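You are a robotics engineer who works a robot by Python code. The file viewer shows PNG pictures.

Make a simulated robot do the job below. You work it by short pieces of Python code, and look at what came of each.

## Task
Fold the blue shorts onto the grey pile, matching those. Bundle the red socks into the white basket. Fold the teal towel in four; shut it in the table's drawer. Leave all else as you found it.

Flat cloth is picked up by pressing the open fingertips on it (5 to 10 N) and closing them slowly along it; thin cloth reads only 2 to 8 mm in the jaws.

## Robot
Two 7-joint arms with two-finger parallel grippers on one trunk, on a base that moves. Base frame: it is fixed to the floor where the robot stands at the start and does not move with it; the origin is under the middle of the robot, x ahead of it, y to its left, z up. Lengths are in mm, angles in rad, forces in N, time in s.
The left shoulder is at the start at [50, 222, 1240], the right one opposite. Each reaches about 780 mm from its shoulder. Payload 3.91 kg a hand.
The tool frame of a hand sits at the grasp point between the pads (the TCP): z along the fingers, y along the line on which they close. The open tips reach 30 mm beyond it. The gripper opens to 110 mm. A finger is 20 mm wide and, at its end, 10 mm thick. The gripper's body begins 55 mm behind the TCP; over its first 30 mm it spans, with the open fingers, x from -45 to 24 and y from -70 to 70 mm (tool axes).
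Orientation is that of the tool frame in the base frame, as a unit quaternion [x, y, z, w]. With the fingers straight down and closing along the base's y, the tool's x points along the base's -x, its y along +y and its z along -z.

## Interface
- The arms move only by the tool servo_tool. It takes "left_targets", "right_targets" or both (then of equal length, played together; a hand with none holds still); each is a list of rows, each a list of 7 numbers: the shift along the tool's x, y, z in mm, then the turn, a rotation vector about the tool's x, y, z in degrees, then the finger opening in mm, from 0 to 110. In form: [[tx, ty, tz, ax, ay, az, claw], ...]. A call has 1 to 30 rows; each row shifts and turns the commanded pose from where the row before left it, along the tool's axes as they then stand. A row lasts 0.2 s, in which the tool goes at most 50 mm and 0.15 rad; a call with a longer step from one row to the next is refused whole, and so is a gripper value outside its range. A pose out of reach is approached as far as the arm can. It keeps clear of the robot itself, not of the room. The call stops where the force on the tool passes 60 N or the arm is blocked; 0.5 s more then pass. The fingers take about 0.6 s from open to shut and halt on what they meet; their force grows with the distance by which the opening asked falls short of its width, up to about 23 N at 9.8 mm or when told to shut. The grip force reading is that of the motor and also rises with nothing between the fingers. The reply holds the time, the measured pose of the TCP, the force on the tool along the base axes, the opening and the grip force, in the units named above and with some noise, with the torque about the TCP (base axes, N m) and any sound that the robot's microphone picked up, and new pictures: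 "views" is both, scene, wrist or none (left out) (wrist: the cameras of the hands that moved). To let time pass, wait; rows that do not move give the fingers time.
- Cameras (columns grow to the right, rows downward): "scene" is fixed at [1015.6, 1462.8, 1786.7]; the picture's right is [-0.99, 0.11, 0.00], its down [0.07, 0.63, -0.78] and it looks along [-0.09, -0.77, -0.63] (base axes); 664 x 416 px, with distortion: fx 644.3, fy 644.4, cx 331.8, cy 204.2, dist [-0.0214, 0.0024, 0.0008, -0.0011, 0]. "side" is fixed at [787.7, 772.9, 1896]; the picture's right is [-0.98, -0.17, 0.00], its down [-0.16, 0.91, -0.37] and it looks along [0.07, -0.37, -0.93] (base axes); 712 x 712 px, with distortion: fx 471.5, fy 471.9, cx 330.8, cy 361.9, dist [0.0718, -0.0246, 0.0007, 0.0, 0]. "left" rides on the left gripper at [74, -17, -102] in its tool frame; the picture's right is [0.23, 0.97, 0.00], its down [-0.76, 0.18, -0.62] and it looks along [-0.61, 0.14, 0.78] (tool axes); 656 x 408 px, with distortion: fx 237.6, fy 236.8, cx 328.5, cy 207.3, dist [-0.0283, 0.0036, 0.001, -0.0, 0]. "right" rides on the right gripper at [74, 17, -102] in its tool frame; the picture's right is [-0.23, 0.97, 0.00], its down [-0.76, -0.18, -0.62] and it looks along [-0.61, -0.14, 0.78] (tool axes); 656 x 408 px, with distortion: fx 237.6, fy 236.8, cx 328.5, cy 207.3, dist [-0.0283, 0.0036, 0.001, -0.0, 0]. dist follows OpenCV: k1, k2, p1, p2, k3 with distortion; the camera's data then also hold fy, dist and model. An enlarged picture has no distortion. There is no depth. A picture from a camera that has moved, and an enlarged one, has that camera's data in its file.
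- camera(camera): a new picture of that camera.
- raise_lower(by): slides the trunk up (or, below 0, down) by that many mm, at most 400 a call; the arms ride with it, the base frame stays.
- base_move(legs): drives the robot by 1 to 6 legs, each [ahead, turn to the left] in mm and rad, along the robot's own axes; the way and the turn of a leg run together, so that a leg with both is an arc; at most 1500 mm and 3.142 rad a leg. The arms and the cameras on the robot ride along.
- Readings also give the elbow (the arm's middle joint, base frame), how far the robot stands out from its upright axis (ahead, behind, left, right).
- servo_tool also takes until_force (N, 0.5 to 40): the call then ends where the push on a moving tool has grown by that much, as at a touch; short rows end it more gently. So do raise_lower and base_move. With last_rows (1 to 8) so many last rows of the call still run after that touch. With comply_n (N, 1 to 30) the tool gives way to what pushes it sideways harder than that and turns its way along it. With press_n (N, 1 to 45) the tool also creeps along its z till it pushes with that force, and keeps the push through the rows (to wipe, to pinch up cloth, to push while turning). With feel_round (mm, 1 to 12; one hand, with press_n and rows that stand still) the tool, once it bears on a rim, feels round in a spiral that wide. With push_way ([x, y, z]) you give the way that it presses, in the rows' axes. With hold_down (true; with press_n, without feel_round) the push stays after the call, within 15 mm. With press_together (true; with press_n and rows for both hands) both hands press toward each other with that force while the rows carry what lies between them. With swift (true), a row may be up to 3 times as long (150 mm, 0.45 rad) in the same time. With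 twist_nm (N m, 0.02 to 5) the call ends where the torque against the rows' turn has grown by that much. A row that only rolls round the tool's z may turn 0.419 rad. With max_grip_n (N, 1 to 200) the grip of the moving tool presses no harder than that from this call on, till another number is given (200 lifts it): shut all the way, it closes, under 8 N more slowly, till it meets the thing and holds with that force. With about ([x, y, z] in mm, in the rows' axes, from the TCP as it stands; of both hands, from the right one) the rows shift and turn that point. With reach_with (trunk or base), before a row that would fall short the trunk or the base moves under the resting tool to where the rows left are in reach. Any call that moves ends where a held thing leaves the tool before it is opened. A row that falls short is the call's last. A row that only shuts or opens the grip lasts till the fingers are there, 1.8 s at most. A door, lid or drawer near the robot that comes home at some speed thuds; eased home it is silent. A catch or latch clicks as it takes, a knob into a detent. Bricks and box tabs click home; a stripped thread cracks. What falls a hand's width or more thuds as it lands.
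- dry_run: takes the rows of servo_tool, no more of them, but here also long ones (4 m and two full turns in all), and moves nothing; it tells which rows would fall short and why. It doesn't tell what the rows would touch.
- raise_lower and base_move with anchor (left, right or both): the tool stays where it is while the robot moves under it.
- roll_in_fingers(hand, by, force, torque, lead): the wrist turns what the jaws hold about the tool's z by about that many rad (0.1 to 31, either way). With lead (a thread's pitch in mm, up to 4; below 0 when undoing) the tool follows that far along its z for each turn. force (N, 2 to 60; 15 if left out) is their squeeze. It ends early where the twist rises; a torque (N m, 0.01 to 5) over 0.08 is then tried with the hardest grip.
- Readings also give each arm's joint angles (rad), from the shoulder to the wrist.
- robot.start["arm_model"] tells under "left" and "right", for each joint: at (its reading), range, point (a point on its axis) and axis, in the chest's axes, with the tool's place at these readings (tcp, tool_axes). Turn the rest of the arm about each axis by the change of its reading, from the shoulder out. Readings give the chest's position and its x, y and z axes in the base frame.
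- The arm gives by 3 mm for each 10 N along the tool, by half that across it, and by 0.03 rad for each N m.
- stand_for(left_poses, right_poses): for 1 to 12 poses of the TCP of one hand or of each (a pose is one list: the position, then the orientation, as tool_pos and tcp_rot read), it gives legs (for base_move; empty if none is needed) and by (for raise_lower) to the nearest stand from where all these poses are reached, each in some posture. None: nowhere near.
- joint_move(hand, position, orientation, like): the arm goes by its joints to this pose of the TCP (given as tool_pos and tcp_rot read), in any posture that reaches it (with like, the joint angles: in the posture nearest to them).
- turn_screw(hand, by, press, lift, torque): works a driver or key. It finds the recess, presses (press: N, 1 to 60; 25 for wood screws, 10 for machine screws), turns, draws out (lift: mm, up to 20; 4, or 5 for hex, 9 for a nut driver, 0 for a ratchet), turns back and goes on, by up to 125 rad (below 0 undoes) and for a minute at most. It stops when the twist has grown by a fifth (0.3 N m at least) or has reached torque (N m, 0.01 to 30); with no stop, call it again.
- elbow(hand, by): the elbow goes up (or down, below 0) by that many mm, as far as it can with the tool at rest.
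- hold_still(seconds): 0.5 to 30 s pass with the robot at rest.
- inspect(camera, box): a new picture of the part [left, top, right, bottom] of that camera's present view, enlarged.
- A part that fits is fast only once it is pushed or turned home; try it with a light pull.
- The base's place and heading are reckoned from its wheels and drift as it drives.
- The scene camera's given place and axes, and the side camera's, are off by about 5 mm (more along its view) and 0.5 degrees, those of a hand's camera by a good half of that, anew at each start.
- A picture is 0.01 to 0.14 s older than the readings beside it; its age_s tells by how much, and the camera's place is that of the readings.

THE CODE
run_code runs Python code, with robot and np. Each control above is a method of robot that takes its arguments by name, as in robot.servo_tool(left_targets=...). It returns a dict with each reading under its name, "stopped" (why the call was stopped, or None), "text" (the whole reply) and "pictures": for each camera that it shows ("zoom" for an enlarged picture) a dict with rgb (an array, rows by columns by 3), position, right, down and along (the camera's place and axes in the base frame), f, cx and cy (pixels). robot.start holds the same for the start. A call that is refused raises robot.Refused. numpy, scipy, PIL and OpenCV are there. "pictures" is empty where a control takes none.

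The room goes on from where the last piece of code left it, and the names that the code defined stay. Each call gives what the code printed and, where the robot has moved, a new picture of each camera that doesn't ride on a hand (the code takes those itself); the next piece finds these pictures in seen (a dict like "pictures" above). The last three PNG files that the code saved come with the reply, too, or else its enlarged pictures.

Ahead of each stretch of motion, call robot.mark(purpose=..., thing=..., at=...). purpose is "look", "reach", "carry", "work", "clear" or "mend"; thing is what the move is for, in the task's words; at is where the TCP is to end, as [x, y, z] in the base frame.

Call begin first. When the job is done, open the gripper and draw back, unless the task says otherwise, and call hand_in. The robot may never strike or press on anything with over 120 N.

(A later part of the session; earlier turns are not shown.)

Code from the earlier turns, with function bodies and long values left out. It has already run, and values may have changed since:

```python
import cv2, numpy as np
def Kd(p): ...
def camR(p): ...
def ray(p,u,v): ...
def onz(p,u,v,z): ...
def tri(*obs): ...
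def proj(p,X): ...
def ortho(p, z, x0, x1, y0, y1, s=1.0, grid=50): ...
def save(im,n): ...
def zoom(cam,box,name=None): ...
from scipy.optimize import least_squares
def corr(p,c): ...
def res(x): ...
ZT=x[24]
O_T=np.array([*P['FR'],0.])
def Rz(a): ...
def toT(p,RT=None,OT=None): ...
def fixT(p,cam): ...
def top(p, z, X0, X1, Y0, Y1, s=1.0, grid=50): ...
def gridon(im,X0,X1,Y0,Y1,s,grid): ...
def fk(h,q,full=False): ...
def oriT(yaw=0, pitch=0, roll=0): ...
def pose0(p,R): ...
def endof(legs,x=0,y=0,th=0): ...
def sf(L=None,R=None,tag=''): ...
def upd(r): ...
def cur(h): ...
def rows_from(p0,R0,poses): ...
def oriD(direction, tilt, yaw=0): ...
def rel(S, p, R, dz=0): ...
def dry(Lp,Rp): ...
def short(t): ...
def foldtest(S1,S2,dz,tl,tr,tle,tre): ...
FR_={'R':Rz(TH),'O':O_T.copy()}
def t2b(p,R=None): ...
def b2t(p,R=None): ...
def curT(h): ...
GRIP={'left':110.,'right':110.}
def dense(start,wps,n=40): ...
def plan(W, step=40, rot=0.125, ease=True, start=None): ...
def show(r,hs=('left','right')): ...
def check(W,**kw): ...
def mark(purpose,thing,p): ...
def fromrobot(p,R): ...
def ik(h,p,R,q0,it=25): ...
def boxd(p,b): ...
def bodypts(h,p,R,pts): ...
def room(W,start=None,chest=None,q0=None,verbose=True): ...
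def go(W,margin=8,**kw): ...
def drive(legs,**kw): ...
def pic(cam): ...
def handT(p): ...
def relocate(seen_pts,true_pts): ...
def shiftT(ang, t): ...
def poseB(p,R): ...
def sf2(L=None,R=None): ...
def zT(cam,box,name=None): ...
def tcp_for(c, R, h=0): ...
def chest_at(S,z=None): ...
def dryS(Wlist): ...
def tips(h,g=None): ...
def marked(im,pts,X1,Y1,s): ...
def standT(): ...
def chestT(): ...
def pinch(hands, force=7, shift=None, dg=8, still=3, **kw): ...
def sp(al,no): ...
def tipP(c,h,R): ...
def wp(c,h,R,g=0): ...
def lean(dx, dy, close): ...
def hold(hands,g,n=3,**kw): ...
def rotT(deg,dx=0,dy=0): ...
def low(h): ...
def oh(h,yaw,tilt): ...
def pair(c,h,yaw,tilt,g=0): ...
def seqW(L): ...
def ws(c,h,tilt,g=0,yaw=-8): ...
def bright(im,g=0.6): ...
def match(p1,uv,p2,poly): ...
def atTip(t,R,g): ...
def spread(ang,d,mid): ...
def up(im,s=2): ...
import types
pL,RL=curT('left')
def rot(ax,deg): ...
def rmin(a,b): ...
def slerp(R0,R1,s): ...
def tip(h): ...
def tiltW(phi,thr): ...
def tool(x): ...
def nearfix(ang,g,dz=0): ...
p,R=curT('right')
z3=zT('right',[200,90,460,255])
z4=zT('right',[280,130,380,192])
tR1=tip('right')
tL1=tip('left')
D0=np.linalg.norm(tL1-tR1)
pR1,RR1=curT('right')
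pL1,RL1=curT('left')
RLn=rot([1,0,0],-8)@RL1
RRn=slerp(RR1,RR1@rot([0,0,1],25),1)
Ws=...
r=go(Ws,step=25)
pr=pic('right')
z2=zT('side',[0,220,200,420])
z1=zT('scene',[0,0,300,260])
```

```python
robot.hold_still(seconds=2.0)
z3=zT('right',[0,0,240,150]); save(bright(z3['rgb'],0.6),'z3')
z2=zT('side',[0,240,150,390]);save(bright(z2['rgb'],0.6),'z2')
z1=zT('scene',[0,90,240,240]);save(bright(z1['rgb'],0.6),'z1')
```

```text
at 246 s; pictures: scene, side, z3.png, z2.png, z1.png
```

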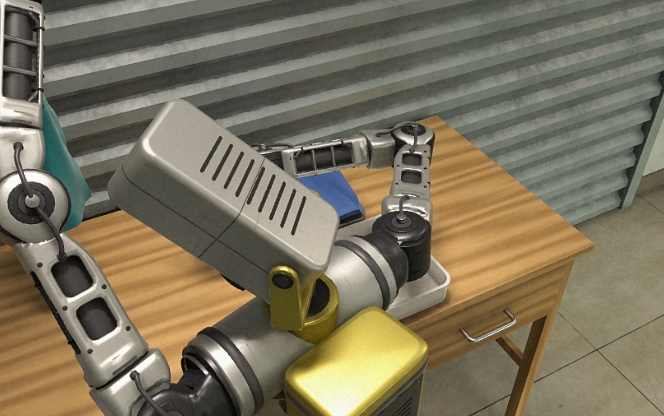

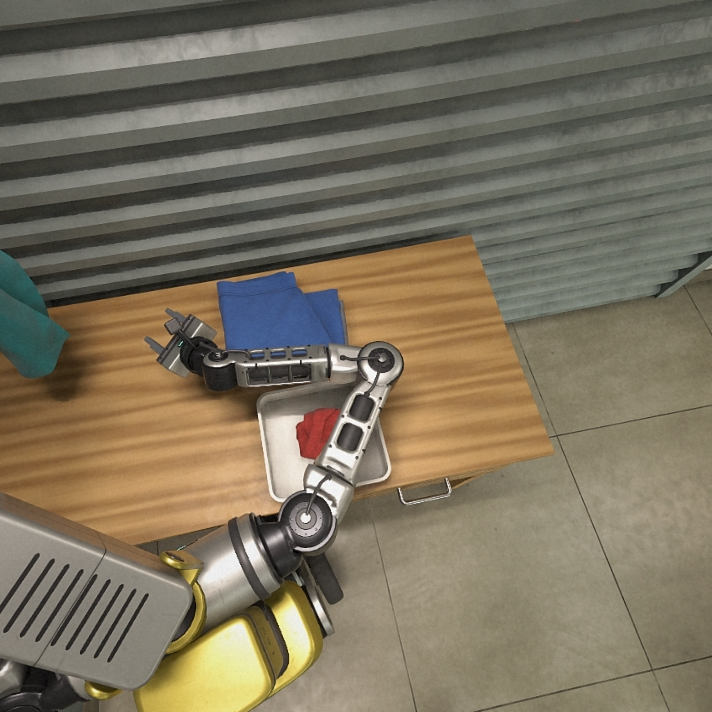

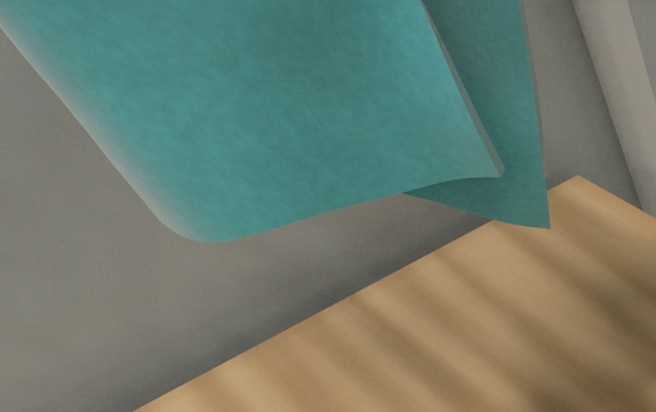

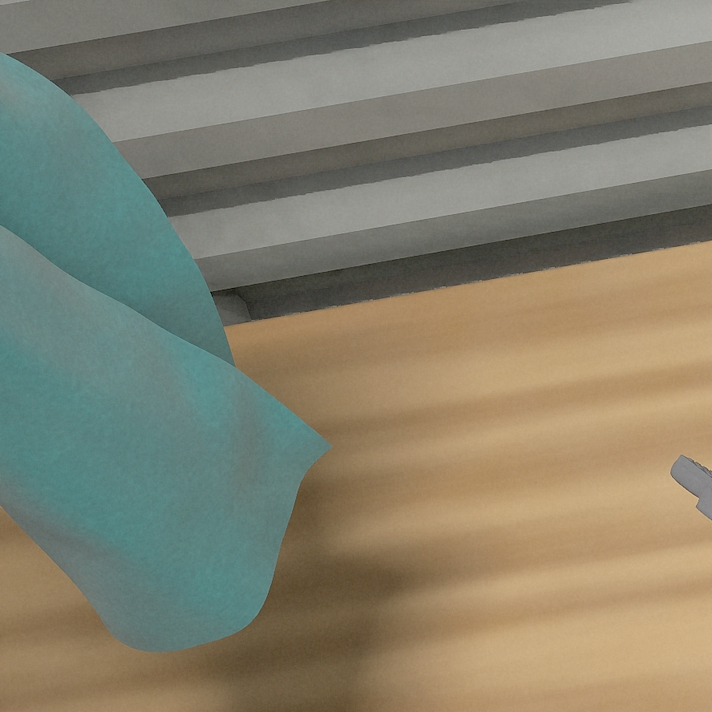

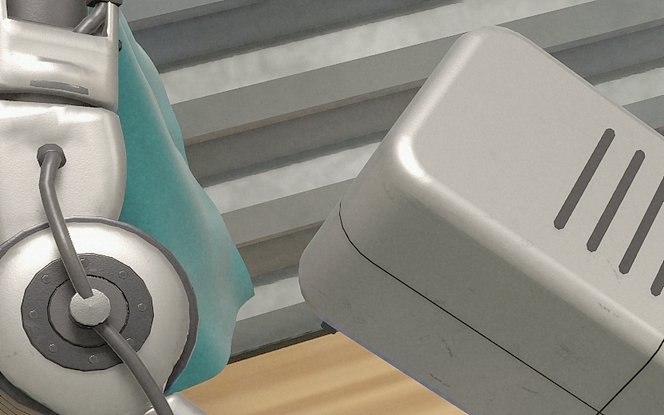

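```python
C=tip('left')
for obs in ([(z3,502,176),(z2,330,447),(z1,254,296)],[(z3,502,176),(z2,330,447)],[(z2,330,447),(z1,254,296)],[(z3,502,176),(z1,254,296)]):
    o=tri(*obs); print(o,np.linalg.norm(o[0]-C))
Bp=tri((z3,502,176),(z2,330,447),(z1,254,296))[0]
longS=[(330,447),(280,403),(235,365),(170,335),(70,277),(0,228)]
for uv in [(480,125),(455,65),(425,0)]: print('long',match(z3,uv,z2,longS))
shortS=[(330,447),(303,477),(285,530),(270,590),(250,625),(200,643),(150,652),(120,642)]
for uv in [(450,182),(400,193),(330,212),(260,235),(205,242),(165,222)]: print('short',match(z3,uv,z2,shortS))
farS=[(235,365),(215,300),(170,220),(110,130),(60,85),(0,52)]
for uv in [(549,228),(540,120),(525,0)]: print('far',match(z3,uv,z2,farS+[]))
print(z3['position'],C)
```

```text
(array([ 410. ,  977.1, 1012.9]), [3.1, 1.5, 2.1]) 434.1583115758297
(array([ 410.5,  977.4, 1013.8]), [2.2, 2.2]) 433.15348446195145
(array([ 408. ,  976.9, 1012.6]), [0.8, 0.8]) 434.5112932513707
(array([ 411. ,  976.7, 1012.8]), [2.5, 2.5]) 434.2364531809673
long (array([ 416.,  984., 1027.]), 0.1, array([299., 419.]))
long (array([ 419.,  986., 1042.]), 0.0, array([275., 399.]))
long (array([ 420.,  987., 1057.]), 0.1, array([254., 381.]))
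short (array([ 398.,  983., 1017.]), 0.1, array([312., 467.]))
short (array([ 384.,  990., 1017.]), 0.1, array([296., 499.]))
short (array([ 364.,  995., 1018.]), 0.1, array([282., 543.]))
short (array([ 345.,  999., 1019.]), 0.1, array([271., 585.]))
short (array([ 335., 1056.,  999.]), 0.0, array([156., 651.]))
short (array([ 329.,  998., 1031.]), 0.0, array([259., 609.]))
far (array([ 462., 1037.,  968.]), 20.2, array([235., 365.]))
far (array([ 458., 1022., 1005.]), 3.5, array([235., 365.]))
far (array([ 461., 1008., 1043.]), 0.0, array([221., 321.]))
[ 323.1  744.6 1130.1] [ 429.6 1050.2 1440.4]
at 246 s; pictures: none, as the robot has not moved
```

```python
pR1,RR1=curT('right'); pL1,RL1=curT('left'); C=tip('left')
def frame(z,xhint):
    z=np.array(z,float); z/=np.linalg.norm(z); x=np.array(xhint,float); x-=z*(x@z); x/=np.linalg.norm(x); return np.c_[x,np.cross(z,x),z]
TH=-75
C2=np.array([375,975,1375.])
B2=C2+rot([0,0,1],TH)@(Bp-C); print('B expected',B2,'inward az',164+TH)
def azel(az,el): return np.array([np.cos(np.radians(az))*np.cos(np.radians(el)),np.sin(np.radians(az))*np.cos(np.radians(el)),np.sin(np.radians(el))])
for az,el in ((75,-20),(80,-30),(70,-25)):
    RG=frame(azel(az,el),[0,0,-1])
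    pre=B2+np.array([0,0,25])-RG[:,2]*105
    Ws={'left':[],'right':[]}
    Rflip=RG@rot([0,0,1],-180)   # same fingers, camera up
    for s in (0.25,0.5,0.75,1):
        Ws['left'].append(atTip(C+(C2-C)*s,rot([0,0,1],TH*s)@RL1,0))
        Ws['right'].append((pR1+(pre-pR1)*s,slerp(RR1,Rflip,s)@rot([0,0,1],180*s),50))
    o=room(Ws); print(az,el,np.round(pre),o[0],o[2],check(Ws))
```

```text
B expected [299.3 975.  947.5] inward az 89
near: {('right', 'bR'): (52, 'elbow')} arm-arm 292 ('upper', 'hand') elbows [[51.0, 1113.0, 1244.0], [177.0, 457.0, 939.0]]
75 -20 [ 274.  880. 1008.] 52 {'left': array([ 2.1,  0.2, -0.9,  0.4,  2.1, -1.5, -2.9]), 'right': array([ 0.8,  0.7, -0.8,  2.2,  1.1, -0.9,  0.2])} (27, 'every row is in reach')
near: {} arm-arm 282 ('elbow', 'hand') elbows [[51.0, 1113.0, 1244.0], [209.0, 469.0, 992.0]]
80 -30 [ 284.  885. 1025.] 89 {'left': array([ 2.1,  0.2, -0.9,  0.4,  2.1, -1.5, -2.9]), 'right': array([ 1.1,  0.7, -0.9,  2. ,  1.3, -1. ,  0.1])} (26, 'every row is in reach')
near: {('right', 'bB'): (51, 'elbow')} arm-arm 272 ('upper', 'hand') elbows [[51.0, 1113.0, 1244.0], [187.0, 485.0, 936.0]]
70 -25 [ 267.  886. 1017.] 51 {'left': array([ 2.1,  0.2, -0.9,  0.4,  2.1, -1.5, -2.9]), 'right': array([ 0.9,  0.6, -0.8,  2.2,  0.9, -1.1,  0.3])} (27, 'every row is in reach')
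at 249 s; pictures: scene, side
```

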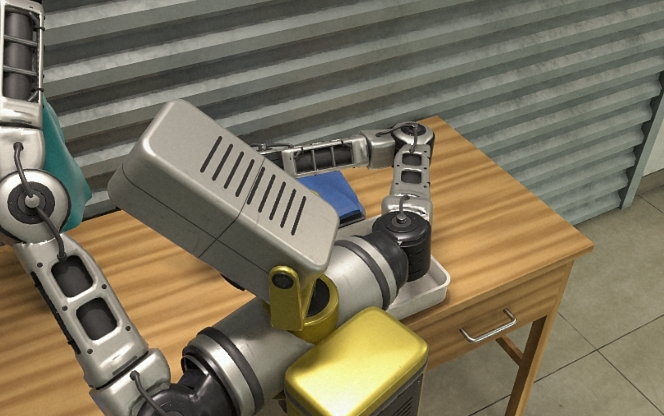

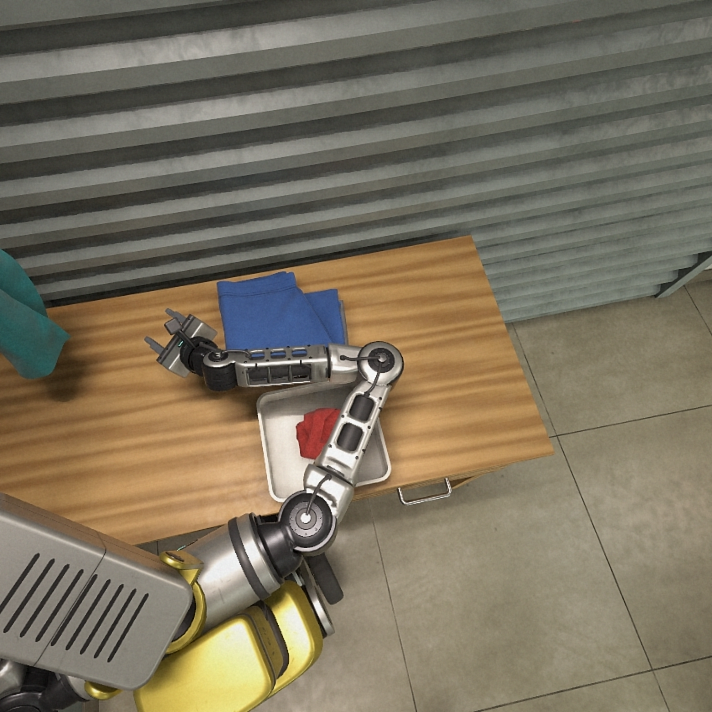

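```python
TH=-68
C2=np.array([380,985,1378.])
B2=C2+rot([0,0,1],TH)@(Bp-C); print('B expected',B2)
RG=frame(azel(82,-32),[0,0,-1]); Rflip=RG@rot([0,0,1],-180)
pre=B2+np.array([0,0,25])-RG[:,2]*100
Ws={'left':[],'right':[]}
for s in (0.25,0.5,0.75,1):
    sl=min(1,s*1.25)
    Ws['left'].append(atTip(C+(C2-C)*sl,rot([0,0,1],TH*sl)@RL1,0))
    Ws['right'].append((pR1+(pre-pR1)*s**1.3,slerp(RR1,Rflip,s)@rot([0,0,1],180*s),44))
mark('reach','teal towel',pre)
r=go(Ws,rot=0.145)
robot.hold_still(seconds=1.5)
z3=pic('right'); save(up(bright(z3['rgb'],0.6),1.5),'r')
z2=zT('side',[0,290,180,470]);save(bright(z2['rgb'],0.6),'z2')
z1=zT('scene',[0,130,288,310]);save(bright(z1['rgb'],0.6),'z1')
```

```text
B expected [304.9 975.8 950.5]
near: {} arm-arm 299 ('elbow', 'hand') elbows [[44.0, 1139.0, 1233.0], [217.0, 474.0, 1012.0]]
  > left joints allow a turn about the tool's z of: [0.175, -5.934]
  > right joints allow a turn about the tool's z of: [3.491, -2.967]
  > stops so far: 1
left T [ 362.4 1008.  1386.4] z-ax [ 59. -76. -26.] y-ax [-32. -52.  79.] open 6.2 grip 13.6 F [-0.2 -1.7 -0.3] elbow [  43.7 1136.4 1235. ] q [2.06, 0.3, -0.97, 0.6, 2.09, -1.34, -2.78]
right T [ 292.9  891.9 1027.8] z-ax [ 12.  84. -53.] y-ax [-99.  14.  -0.] open 44.0 grip 0.0 F [-2.6  0.2  0.6] elbow [ 217.6  472.5 1014.9] q [1.22, 0.67, -1.0, 1.94, 1.41, -0.97, 0.01]
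t 253.9 stand [-163.5  771.1   16.1] chest z 1089.1 out [620.0, 290.0, 360.0, 460.0]
at 256 s; pictures: scene, side, r.png, z2.png, z1.png
```

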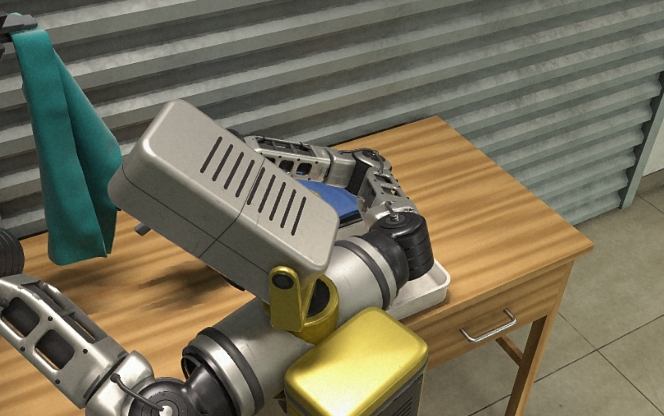

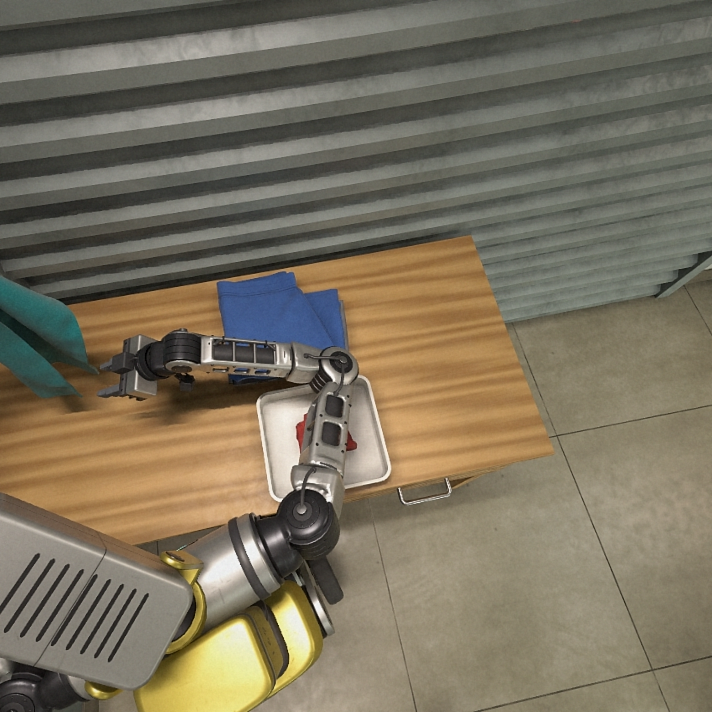

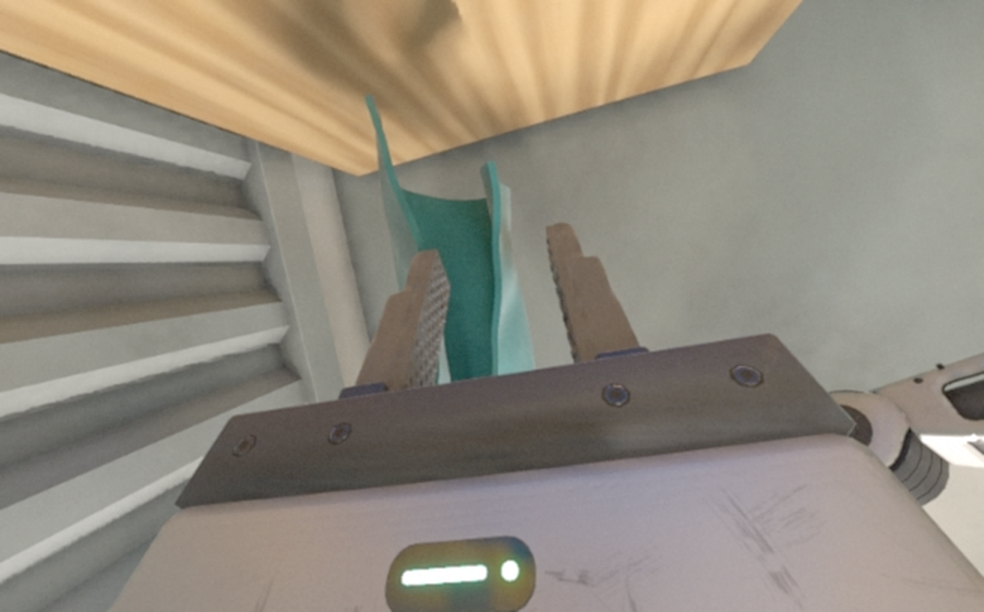

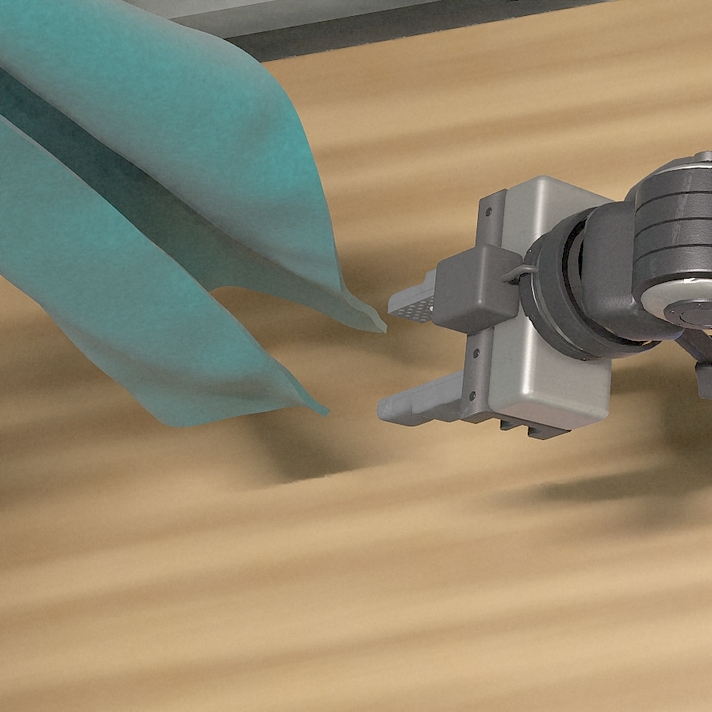

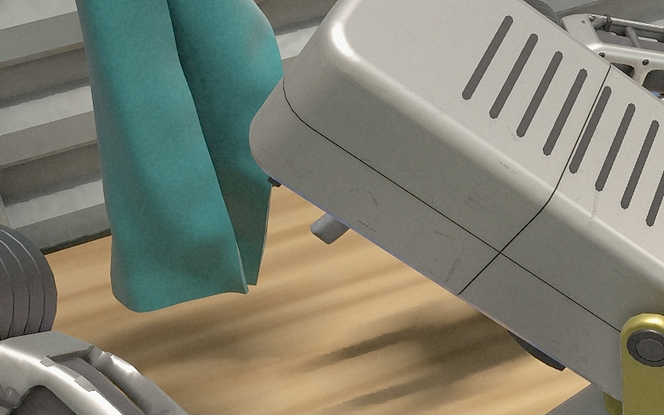

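```python
z3=zT('right',[220,50,420,175]); save(bright(z3['rgb'],0.6),'z3')
pr=pic('right')
p,R=curT('right')
oB=tri((pr,491/1.5,163/1.5),(z2,328,413),(z1,247,292)); print(oB,tool(oB[0]))
print(tri((z2,328,413),(z1,247,292)),tri((pr,491/1.5,163/1.5),(z2,328,413)),tri((pr,491/1.5,163/1.5),(z1,247,292)))
oA=tri((pr,369/1.5,97/1.5),(z2,386,330),(z1,256,285)); print(oA,tool(oA[0]))
eS=[(328,413),(305,388),(285,365),(255,340),(212,295),(150,245),(70,175),(0,115)]
for uv in [(496,190),(497,230),(495,280),(495,340)]:
    o=match(pr,(uv[0]/1.5,uv[1]/1.5),z2,eS); print('long',o,tool(o[0]))
eS=[(328,413),(308,405),(270,410),(220,420),(170,428)]
for uv in [(483,170),(487,200)]:
    o=match(pr,(uv[0]/1.5,uv[1]/1.5),z2,eS); print('short',o,tool(o[0]))
eC=[(247,292),(230,291),(200,298),(170,305),(135,312)]
for uv in [(308,405),(270,410),(220,420),(170,428)]:
    o=match(z2,uv,z1,eC); print('short2',o,tool(o[0]))
for t in tips('right'): print(proj(z2,t))
```

```text
(array([ 631.1, -180. , 1407. ]), [660.8, 381.4, 417.2]) [  218.  -483. -1061.]
(array([ 525.9, -885.1,  947.2]), [0.7, 0.7]) (array([ 357.6,   11.3, 1521.7]), [473.9, 473.9]) (array([ 911. ,   56.1, 1348.9]), [494.6, 494.6])
(array([ 715. ,  -85.6, 1484.3]), [704.7, 462.7, 423.0]) [   97.  -553. -1013.]
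long (array([ 374.,   -2., 1462.]), 490.0, array([328., 413.])) [  96. -204. -971.]
long (array([ 406.,  -10., 1384.]), 518.1, array([328., 413.])) [ 164. -237. -933.]
long (array([ 458.,  -13., 1303.]), 552.8, array([328., 413.])) [ 231. -288. -886.]
long (array([ 526.,  -16., 1233.]), 587.0, array([328., 413.])) [ 287. -356. -844.]
short (array([ 368.,   22., 1511.]), 485.8, array([328., 413.])) [  42. -195. -978.]
short (array([ 388.,   10., 1447.]), 504.5, array([328., 413.])) [ 102. -216. -952.]
short2 (array([ 529., -896.,  948.]), 0.0, array([234., 291.])) [  991.  -479. -1431.]
short2 (array([ 542., -907.,  951.]), 0.0, array([211., 295.])) [  993.  -493. -1440.]
short2 (array([ 561., -921.,  956.]), 0.1, array([181., 302.])) [  995.  -514. -1452.]
short2 (array([ 579., -936.,  960.]), 0.1, array([150., 309.])) [  998.  -534. -1465.]
[[4590.4 2985. ]]
[[4625.5 2812.2]]
at 256 s; pictures: z3.png
```

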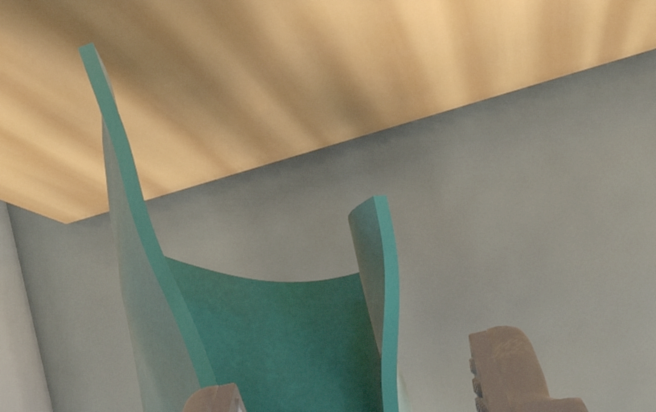

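```python
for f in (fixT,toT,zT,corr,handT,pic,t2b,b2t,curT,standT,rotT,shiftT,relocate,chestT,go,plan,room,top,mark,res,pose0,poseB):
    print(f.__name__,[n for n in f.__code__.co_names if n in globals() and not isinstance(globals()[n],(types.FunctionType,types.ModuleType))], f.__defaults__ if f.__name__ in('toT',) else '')
print(z2['position'],z1['position'],z3['position'])
```

```text
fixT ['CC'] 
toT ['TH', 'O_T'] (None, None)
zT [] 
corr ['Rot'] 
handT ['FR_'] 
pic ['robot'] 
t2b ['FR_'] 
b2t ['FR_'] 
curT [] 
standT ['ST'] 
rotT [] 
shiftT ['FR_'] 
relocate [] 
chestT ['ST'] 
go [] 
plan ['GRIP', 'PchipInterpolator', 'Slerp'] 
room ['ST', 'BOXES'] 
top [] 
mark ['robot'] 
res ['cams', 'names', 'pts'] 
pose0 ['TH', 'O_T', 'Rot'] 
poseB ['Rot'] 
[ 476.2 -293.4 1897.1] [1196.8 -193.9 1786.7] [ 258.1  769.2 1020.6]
at 256 s; pictures: none, as the robot has not moved
```

```python
print(O_T,FR_)
used=set()
for k,f in list(globals().items()):
    if isinstance(f,types.FunctionType) and f.__code__.co_filename.startswith('code'):
        used|={n for n in f.__code__.co_names if n in globals() and not isinstance(globals()[n],(types.FunctionType,types.ModuleType))}
print(sorted(used))
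raw={c:robot.camera(camera=c)['pictures'][c] for c in ('side','scene')}
tgt={'side':np.array([-103.4,549.7]),'scene':np.array([-661.8,1015.9])}
def err_(t):
    global TH
    TH=t; return np.concatenate([np.array(fixT(raw[c],c)['position'])[:2]-tgt[c] for c in raw])
best=min(np.linspace(-np.pi,np.pi,73),key=lambda t:np.abs(err_(t)).sum())
s_=least_squares(lambda x:err_(x[0]),[best]); print(s_.x,np.degrees(s_.x),err_(s_.x[0])); print(repr(TH))
```

```text
[314.3 473.2   0. ] {'R': array([[ 0.3,  0.9,  0. ],
       [-0.9,  0.3,  0. ],
       [ 0. ,  0. ,  1. ]]), 'O': array([267.7, 492.1,   0. ])}
['AM', 'BOXES', 'C0', 'CC', 'D', 'FR_', 'GRIP', 'O_T', 'PchipInterpolator', 'R', 'RD', 'RL1', 'RR', 'RR1', 'Rot', 'SP', 'ST', 'Slerp', 'TH', 'Z', 'ZT', 'a', 'c_', 'cams', 'eA', 'eN', 'names', 'p', 'piv', 'pts', 'robot', 'tR1', 'tR2']
[-1.2] [-68.4] [ 0.  0.  0. -0.]
np.float64(-1.1938153979768433)
at 256 s; pictures: none, as the robot has not moved
```

```python
TH=float(s_.x[0])
z2=zT('side',[0,290,180,470]); z1=zT('scene',[0,130,288,310]); pr=pic('right')
save(bright(z2['rgb'],0.6),'z2');save(bright(z1['rgb'],0.6),'z1')
p,R=curT('right')
oB=tri((z3,381,197),(z2,328,413),(z1,247,292)); print(oB,tool(oB[0]))
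print(tri((z2,328,413),(z1,247,292)),tri((z3,381,197),(z2,328,413)),tri((z3,381,197),(z1,247,292)))
oA=tri((z3,86,45),(z2,386,330),(z1,256,285)); print(oA,tool(oA[0]))
eS=[(328,413),(305,388),(285,365),(255,340),(212,295),(150,245),(70,175),(0,115)]
for uv in [(388,240),(391,300),(389,360),(390,405)]:
    o=match(z3,uv,z2,eS); print('long',o,tool(o[0]))
eC=[(247,292),(230,291),(200,298),(170,305),(135,312)]
for uv in [(308,405),(270,410),(220,420),(170,428)]:
    o=match(z2,uv,z1,eC); print('short2',o,tool(o[0]))
for t in tips('right'): print(proj(z2,t))
```

```text
(array([296.3, 983.3, 954.8]), [2.5, 2.9, 2.9]) [ 14.   9. 116.]
(array([300.9, 984.6, 947.2]), [0.7, 0.7]) (array([295.5, 978.6, 958.8]), [0.1, 0.1]) (array([295.5, 985.5, 955.2]), [2.0, 2.0])
(array([367.1, 974.2, 896.6]), [3.1, 1.7, 1.4]) [ 63. -62. 147.]
long (array([295., 977., 971.]), 0.0, array([321., 405.])) [  3.  10. 102.]
long (array([297., 975., 986.]), 0.1, array([309., 392.])) [-9.  8. 92.]
long (array([ 301.,  975., 1002.]), 0.0, array([294., 375.])) [-22.   3.  84.]
long (array([ 303.,  974., 1014.]), 0.1, array([284., 364.])) [-32.   1.  77.]
short2 (array([307., 994., 948.]), 0.0, array([234., 291.])) [ 13.   0. 130.]
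short2 (array([ 306., 1012.,  951.]), 0.0, array([211., 295.])) [  1.   4. 143.]
short2 (array([ 304., 1035.,  956.]), 0.1, array([181., 302.])) [-15.   9. 160.]
short2 (array([ 303., 1058.,  960.]), 0.1, array([150., 309.])) [-31.  13. 177.]
[[409.2 303.6]]
[[397.7 405.8]]
at 256 s; pictures: z2.png, z1.png
```

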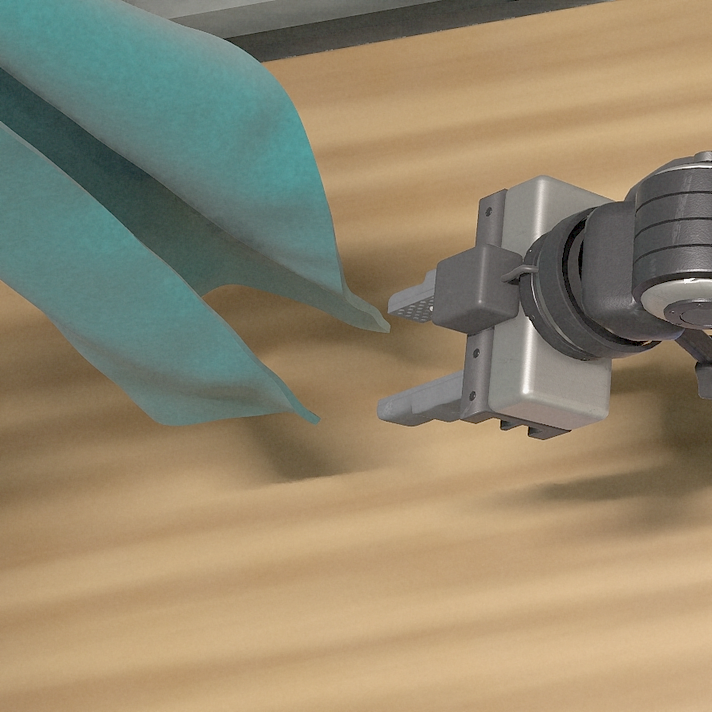

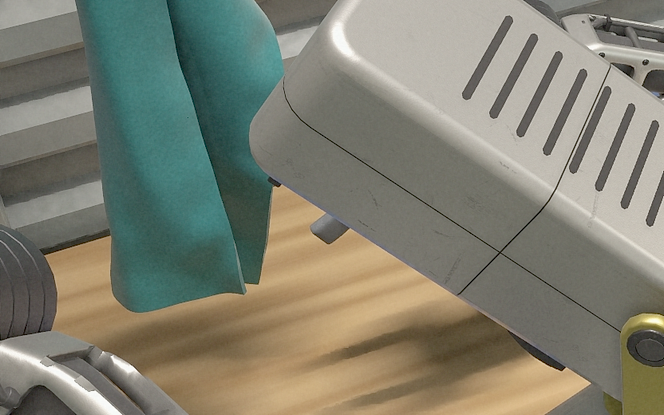

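```python
p,R=curT('right')
RG2=frame(azel(86,-28),[0,0,-1])
tg=np.array([299,1003,973.])
mark('reach','teal towel',tg-30*RG2[:,2])
Wr={'right':[atTip(tg-RG2[:,2]*45,slerp(R,RG2,0.7),44),atTip(tg,RG2,36)]}
r=go(Wr,step=30)
z3=zT('right',[220,70,440,207]); save(bright(z3['rgb'],0.6),'z3')
z2=zT('side',[0,320,140,460]); save(bright(z2['rgb'],0.6),'z2')
z1=zT('scene',[20,170,180,290]);save(bright(z1['rgb'],0.6),'z1')
```

```text
near: {} arm-arm 271 ('elbow', 'hand') elbows [[44.0, 1137.0, 1235.0], [225.0, 541.0, 987.0]]
  > right joints allow a turn about the tool's z of: [3.665, -2.967]
  > stops so far: 1
right T [296.9 977.  987.1] z-ax [  6.  88. -47.] y-ax [-100.    7.   -0.] open 35.0 grip 0.0 F [-1.1  0.1  0.3] elbow [224.6 542.3 986. ] q [1.16, 0.42, -1.08, 1.71, 1.32, -0.84, -0.11]
t 258.2 stand [-163.5  771.1   16.1] chest z 1089.1 out [620.0, 290.0, 360.0, 400.0]
at 259 s; pictures: scene, side, z3.png, z2.png, z1.png
```

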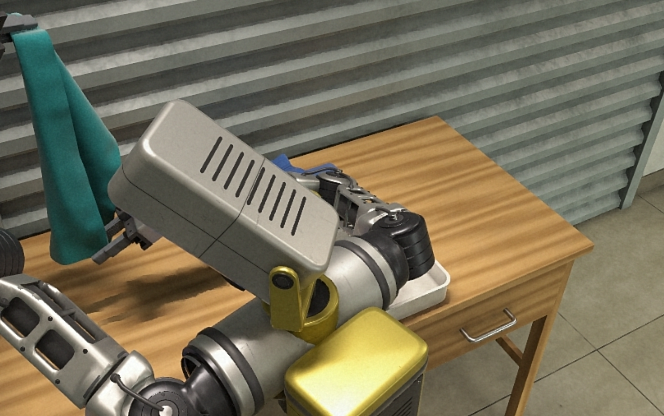

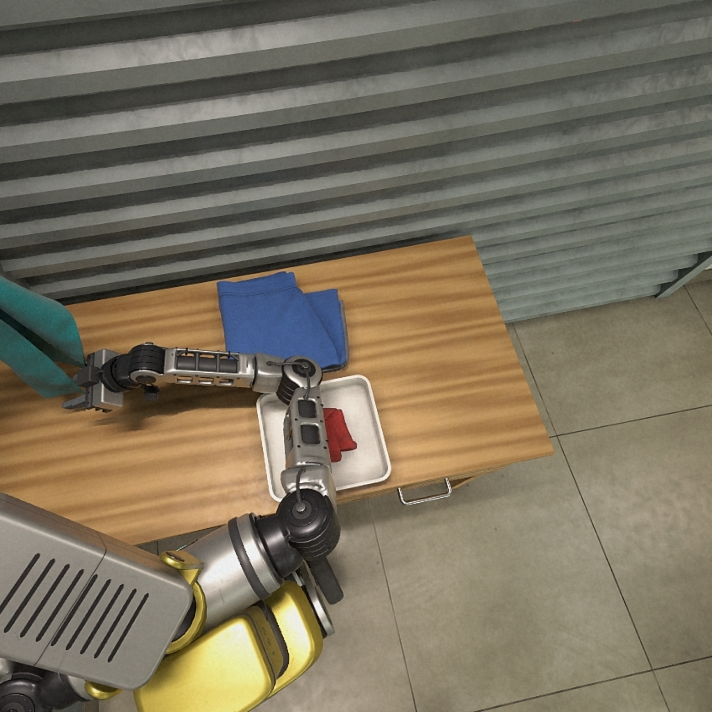

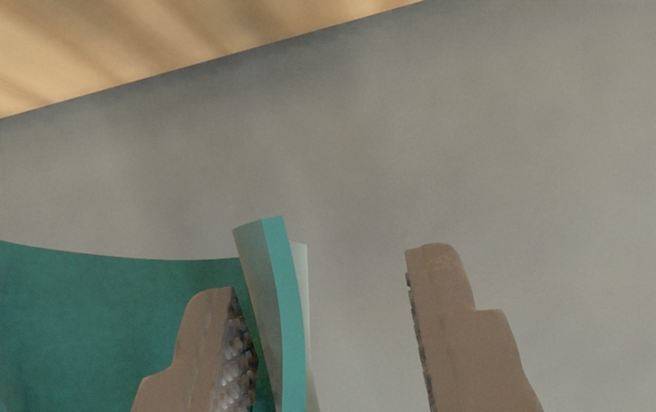

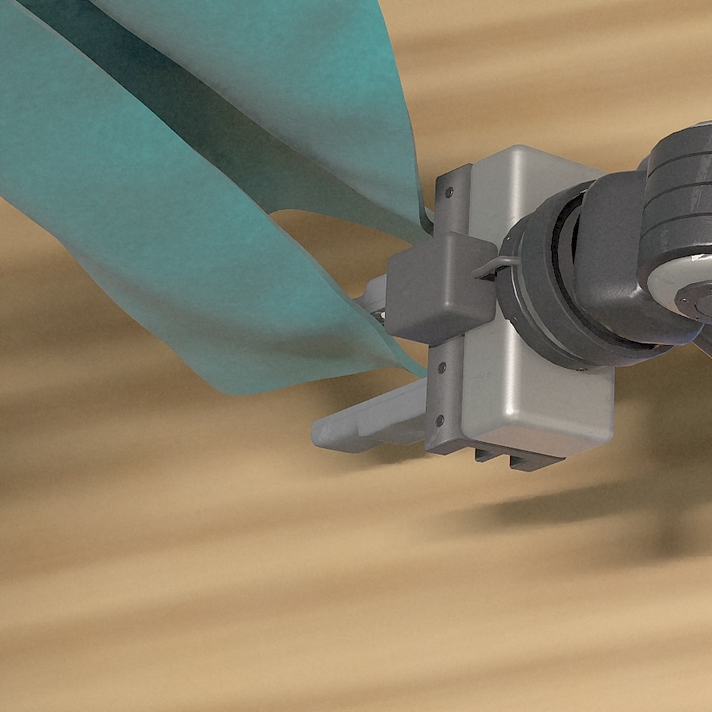

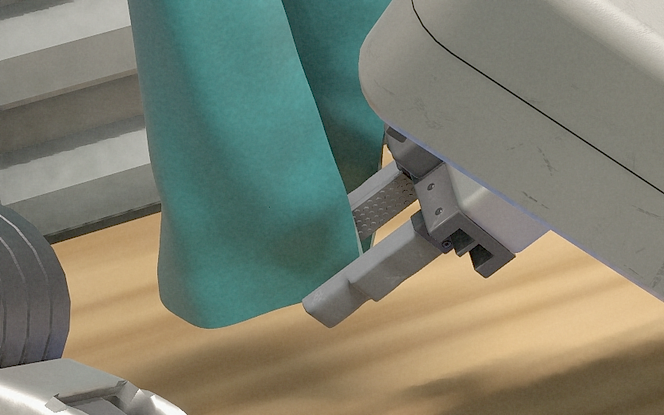

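```python
r=robot.servo_tool(right_targets=[[0,-4,0,0,0,0,16],[0,-3,0,0,0,0,0],[0,0,0,0,0,0,0],[0,0,0,0,0,0,0]])
upd(r); GRIP['right']=0; show(r,('right',))
pR1,RR1=curT('right'); pL1,RL1=curT('left'); tR1=tip('right'); tL1=tip('left'); D0=np.linalg.norm(tL1-tR1); print(tR1,tL1,D0)
def sheetR(tilt,inpl,side):
    # sheet leaves the hand downward/forward by tilt; inpl: in-plane lean of the fingers toward +Y
    R0=frame([0,np.sin(np.radians(inpl)),-np.cos(np.radians(inpl))],[0,side,0])
    return rot([0,-1,0],tilt)@R0
RRe=sheetR(20,-18,-1); RLe=sheetR(25,-6,1)
print(np.round(RLe,2),np.round(RL,2))
tRe=np.array([455,772,1095.]); De=D0-10
a0=(tL1-tR1)/D0; Rm=rmin(a0,[0,1,0])
Ws={'left':[],'right':[]}
m0=(tR1+tL1)/2; m1=tRe+np.array([0,De/2,0])
for s in (0.25,0.5,0.75,1):
    ax=slerp(np.eye(3),Rm,s)@a0; m=m0+(m1-m0)*s; d=D0-25*min(1,2*s) if s<1 else De
    Ws['right'].append(atTip(m-ax*d/2,slerp(RR1,RRe,s),0)); Ws['left'].append(atTip(m+ax*d/2,slerp(RL1,RLe,s),0))
print(room(Ws),check(Ws))
if 2<r['right_opening']<6:
    mark('work','teal towel',Ws['right'][-1][0])
    r=go(Ws,rot=0.135)
    robot.hold_still(seconds=0.5)
    pl=pic('left'); pr=pic('right')
    save(up(bright(pl['rgb'],0.7),1.3),'l'); save(up(bright(pr['rgb'],0.7),1.3),'r')
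```

```text
> left_mean force: [-1.45, -0.58, -0.51]
  > right_mean force: [1.71, 1.26, -0.49]
  > right joints allow a turn about the tool's z of: [3.665, -2.793]
  > stops so far: 1
right T [303.9 976.6 987. ] z-ax [  6.  88. -47.] y-ax [-100.    7.   -0.] open 3.1 grip 23.1 F [-0.7  2.1 -0.5] elbow [224.9 543.2 987. ] q [1.16, 0.42, -1.07, 1.68, 1.35, -0.84, -0.14]
t 260.1 stand [-163.4  771.1   16.1] chest z 1089.1 out [620.0, 290.0, 360.0, 400.0]
[ 305.7 1003.   972.9] [ 380.5  985.1 1378.3] 412.6193645673557
[[ 0.   0.9  0.4]
 [ 1.   0.  -0.1]
 [-0.1  0.4 -0.9]] [[ 0.   0.8  0.6]
 [ 1.   0.  -0.1]
 [-0.1  0.6 -0.8]]
near: {} arm-arm 252 ('fore', 'wrist') elbows [[85.0, 1102.0, 1188.0], [221.0, 622.0, 1194.0]]
(93, np.float64(252.12615359786446), {'left': array([ 1.9,  0.2, -1.5,  0.2,  1.7, -1.5, -1.8]), 'right': array([ 1.9,  0.2, -1.5,  0.8,  1.2, -2. , -0.7])}) (14, 'left hand would fall short: row 9, 11, 12, 13, 14 (row 9: the arm is stretched; short by 7.0 mm and 0.035 rad; the last pose is in reach with the trunk moved by 100.0 mm)')
near: {} arm-arm 252 ('fore', 'wrist') elbows [[85.0, 1102.0, 1188.0], [221.0, 622.0, 1194.0]]
DRY: left hand would fall short: row 9, 10, 11, 12, 13 (row 9: the arm is stretched; short by 20.0 mm and 0.087 rad; the last pose is in reach with the trunk moved by 100.0 mm)
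Traceback (most recent call last):
  File "code119", line 20, in <module>
    r=go(Ws,rot=0.135)
  File "code15", line 48, in go
    return _go(W,**kw)
  File "code14", line 48, in go
    if not force: raise RuntimeError('not in reach')
                  ^^^^^^^^^^^^^^^^^^^^^^^^^^^^^^^^^^
RuntimeError: not in reach
at 260 s; pictures: scene, side
```

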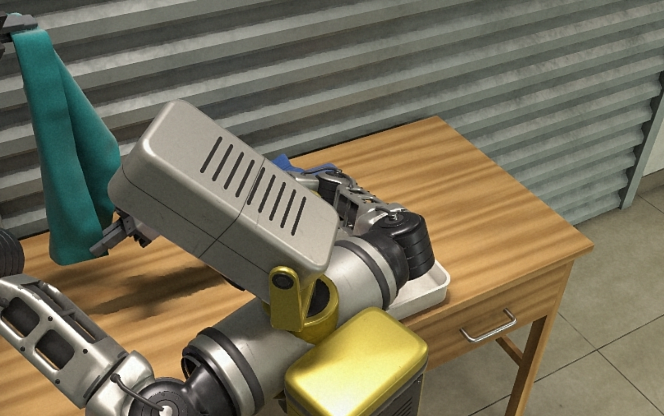

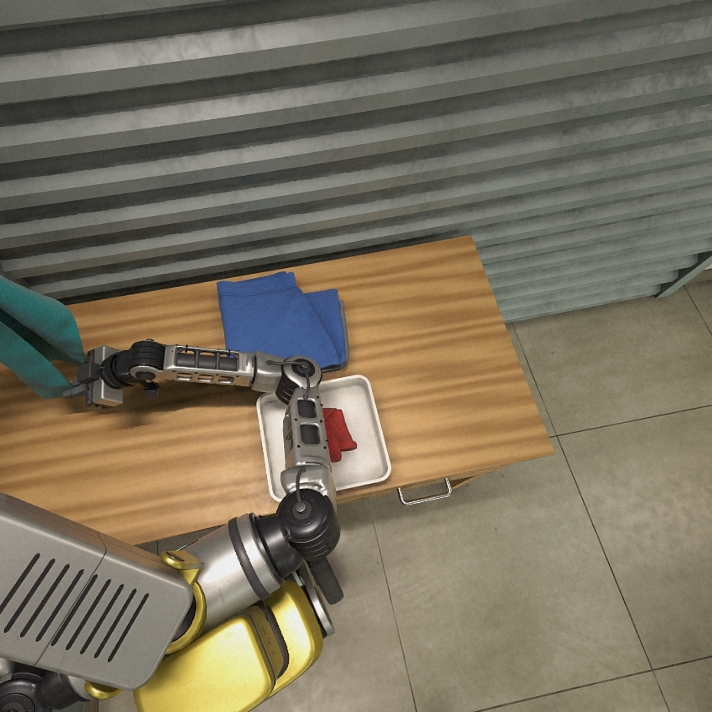

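```python
RRe=sheetR(36,-16,-1); RLe=sheetR(40,-4,1)
tRe=np.array([450,772,1085.]); m1=tRe+np.array([0,De/2,0])
Ws={'left':[],'right':[]}
for s in (0.25,0.5,0.75,1):
    ax=slerp(np.eye(3),Rm,s)@a0; m=m0+(m1-m0)*s; m[0]=m0[0]+(m1[0]-m0[0])*s**1.6; d=D0-20*min(1,2*s) if s<1 else De
    so=min(1,s*1.15)
    Ws['right'].append(atTip(m-ax*d/2,slerp(RR1,RRe,so),0)); Ws['left'].append(atTip(m+ax*d/2,slerp(RL1,RLe,so),0))
mark('work','teal towel',Ws['right'][-1][0])
r=go(Ws,rot=0.135)
robot.hold_still(seconds=0.5)
pl=pic('left'); pr=pic('right')
save(up(bright(pl['rgb'],0.7),1.3),'l'); save(up(bright(pr['rgb'],0.7),1.3),'r')
```

```text
near: {} arm-arm 254 ('palm', 'wrist') elbows [[34.0, 1195.0, 1164.0], [231.0, 571.0, 1178.0]]
  > left joints allow a turn about the tool's z of: [1.396, -4.538]
  > right joints allow a turn about the tool's z of: [3.491, -2.618]
  > stops so far: 1
left T [ 430.4 1176.6 1107. ] z-ax [ 64.  -7. -76.] y-ax [76.  0. 64.] open 6.5 grip 13.3 F [ 1.6  0.8 -1.8] elbow [  33.4 1196.4 1163. ] q [1.84, 0.52, -1.5, 0.88, 1.64, -1.18, -1.5]
right T [ 432.2  778.9 1107.8] z-ax [ 57. -27. -78.] y-ax [-81.   0. -59.] open 3.1 grip 23.5 F [ 0.7  1.7 -0.6] elbow [ 228.3  567.5 1187. ] q [1.92, 0.35, -1.54, 1.32, 1.15, -1.85, -0.37]
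t 263.3 stand [-163.5  771.2   16.1] chest z 1089.1 out [710.0, 290.0, 410.0, 370.0]
at 264 s; pictures: scene, side, l.png, r.png
```

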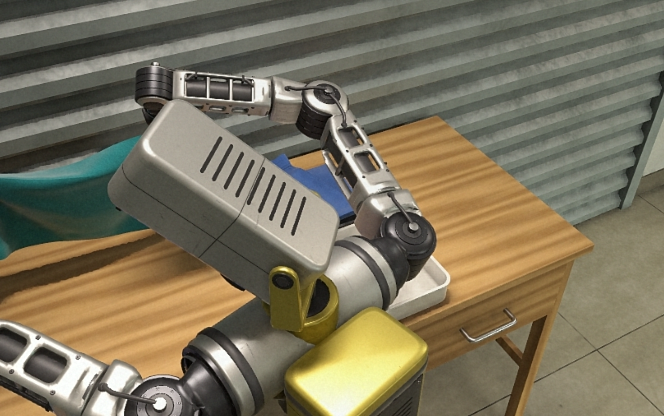

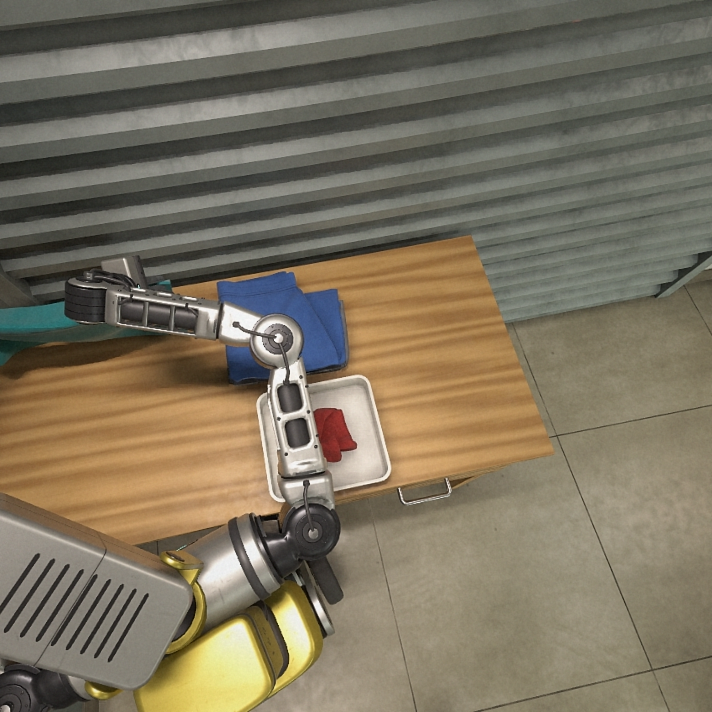

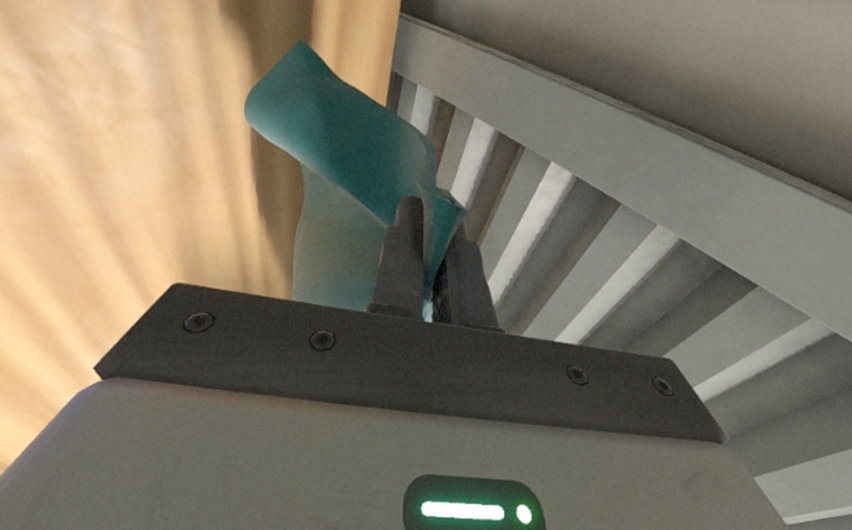

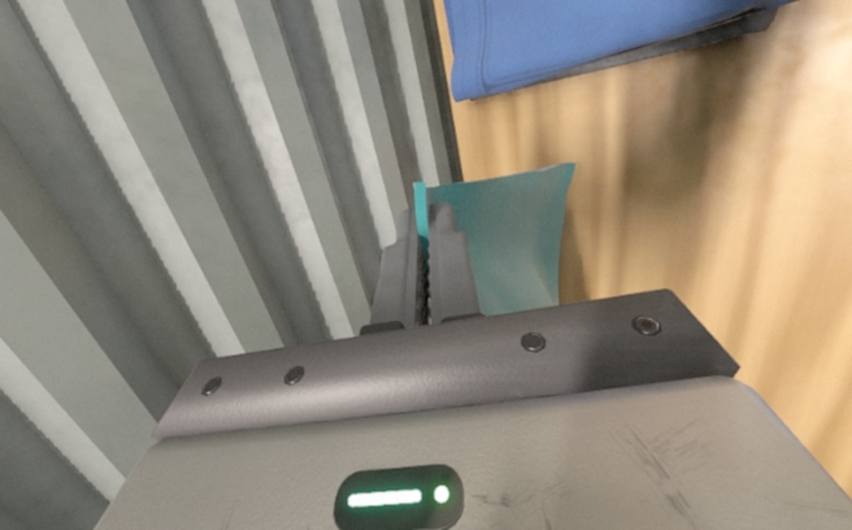

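```python
Ws={'left':[],'right':[]}
yr,yl=772,772+406
for x,z,t in ((446,1040,38),(395,965,42),(310,880,45),(232,826,45),(195,ZT+13,45)):
    Ws['right'].append(atTip([x,yr,z],sheetR(t,-16,-1),0)); Ws['left'].append(atTip([x,yl,z],sheetR(t,-4,1),0))
mark('work','teal towel',Ws['right'][-1][0])
r=go(Ws,step=28,margin=3)
print(low('left'),low('right'))
pl=pic('left'); pr=pic('right')
save(up(bright(pl['rgb'],0.7),1.3),'l'); save(up(bright(pr['rgb'],0.7),1.3),'r')
save(bright(zT('scene',[0,190,300,400])['rgb'],0.7),'z1')
```

```text
near: {('left', 'left wall'): (34, 'elbow'), ('left', 'table'): (18, 'hand'), ('right', 'table'): (13, 'hand'), ('right', 'pile'): (52, 'tip')} arm-arm 259 ('palm', 'wrist') elbows [[-210.0, 1295.0, 1073.0], [235.0, 645.0, 1075.0]]
  > left joints allow a turn about the tool's z of: [2.269, -3.84]
  > right joints allow a turn about the tool's z of: [1.92, -4.189]
  > stops so far: 1
left T [ 173.2 1178.4  837.8] z-ax [ 70.  -6. -71.] y-ax [71. -0. 70.] open 6.5 grip 13.6 F [2.4 0.6 0.2] elbow [-209.8 1294.4 1073. ] q [1.35, 1.46, -1.78, 2.16, 0.79, -0.55, -0.79]
right T [173.5 781.7 836.3] z-ax [ 68. -28. -68.] y-ax [-71.   0. -70.] open 3.1 grip 22.9 F [ 2.2  2.7 -1.2] elbow [ 222.   677.1 1130. ] q [1.75, -0.03, -2.17, 2.18, 1.17, -1.78, 1.08]
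t 267.6 stand [-163.4  771.1   16.1] chest z 1088.4 out [470.0, 290.0, 580.0, 290.0]
8.274831368398054 7.2872609707509355
at 268 s; pictures: scene, side, l.png, r.png, z1.png
```

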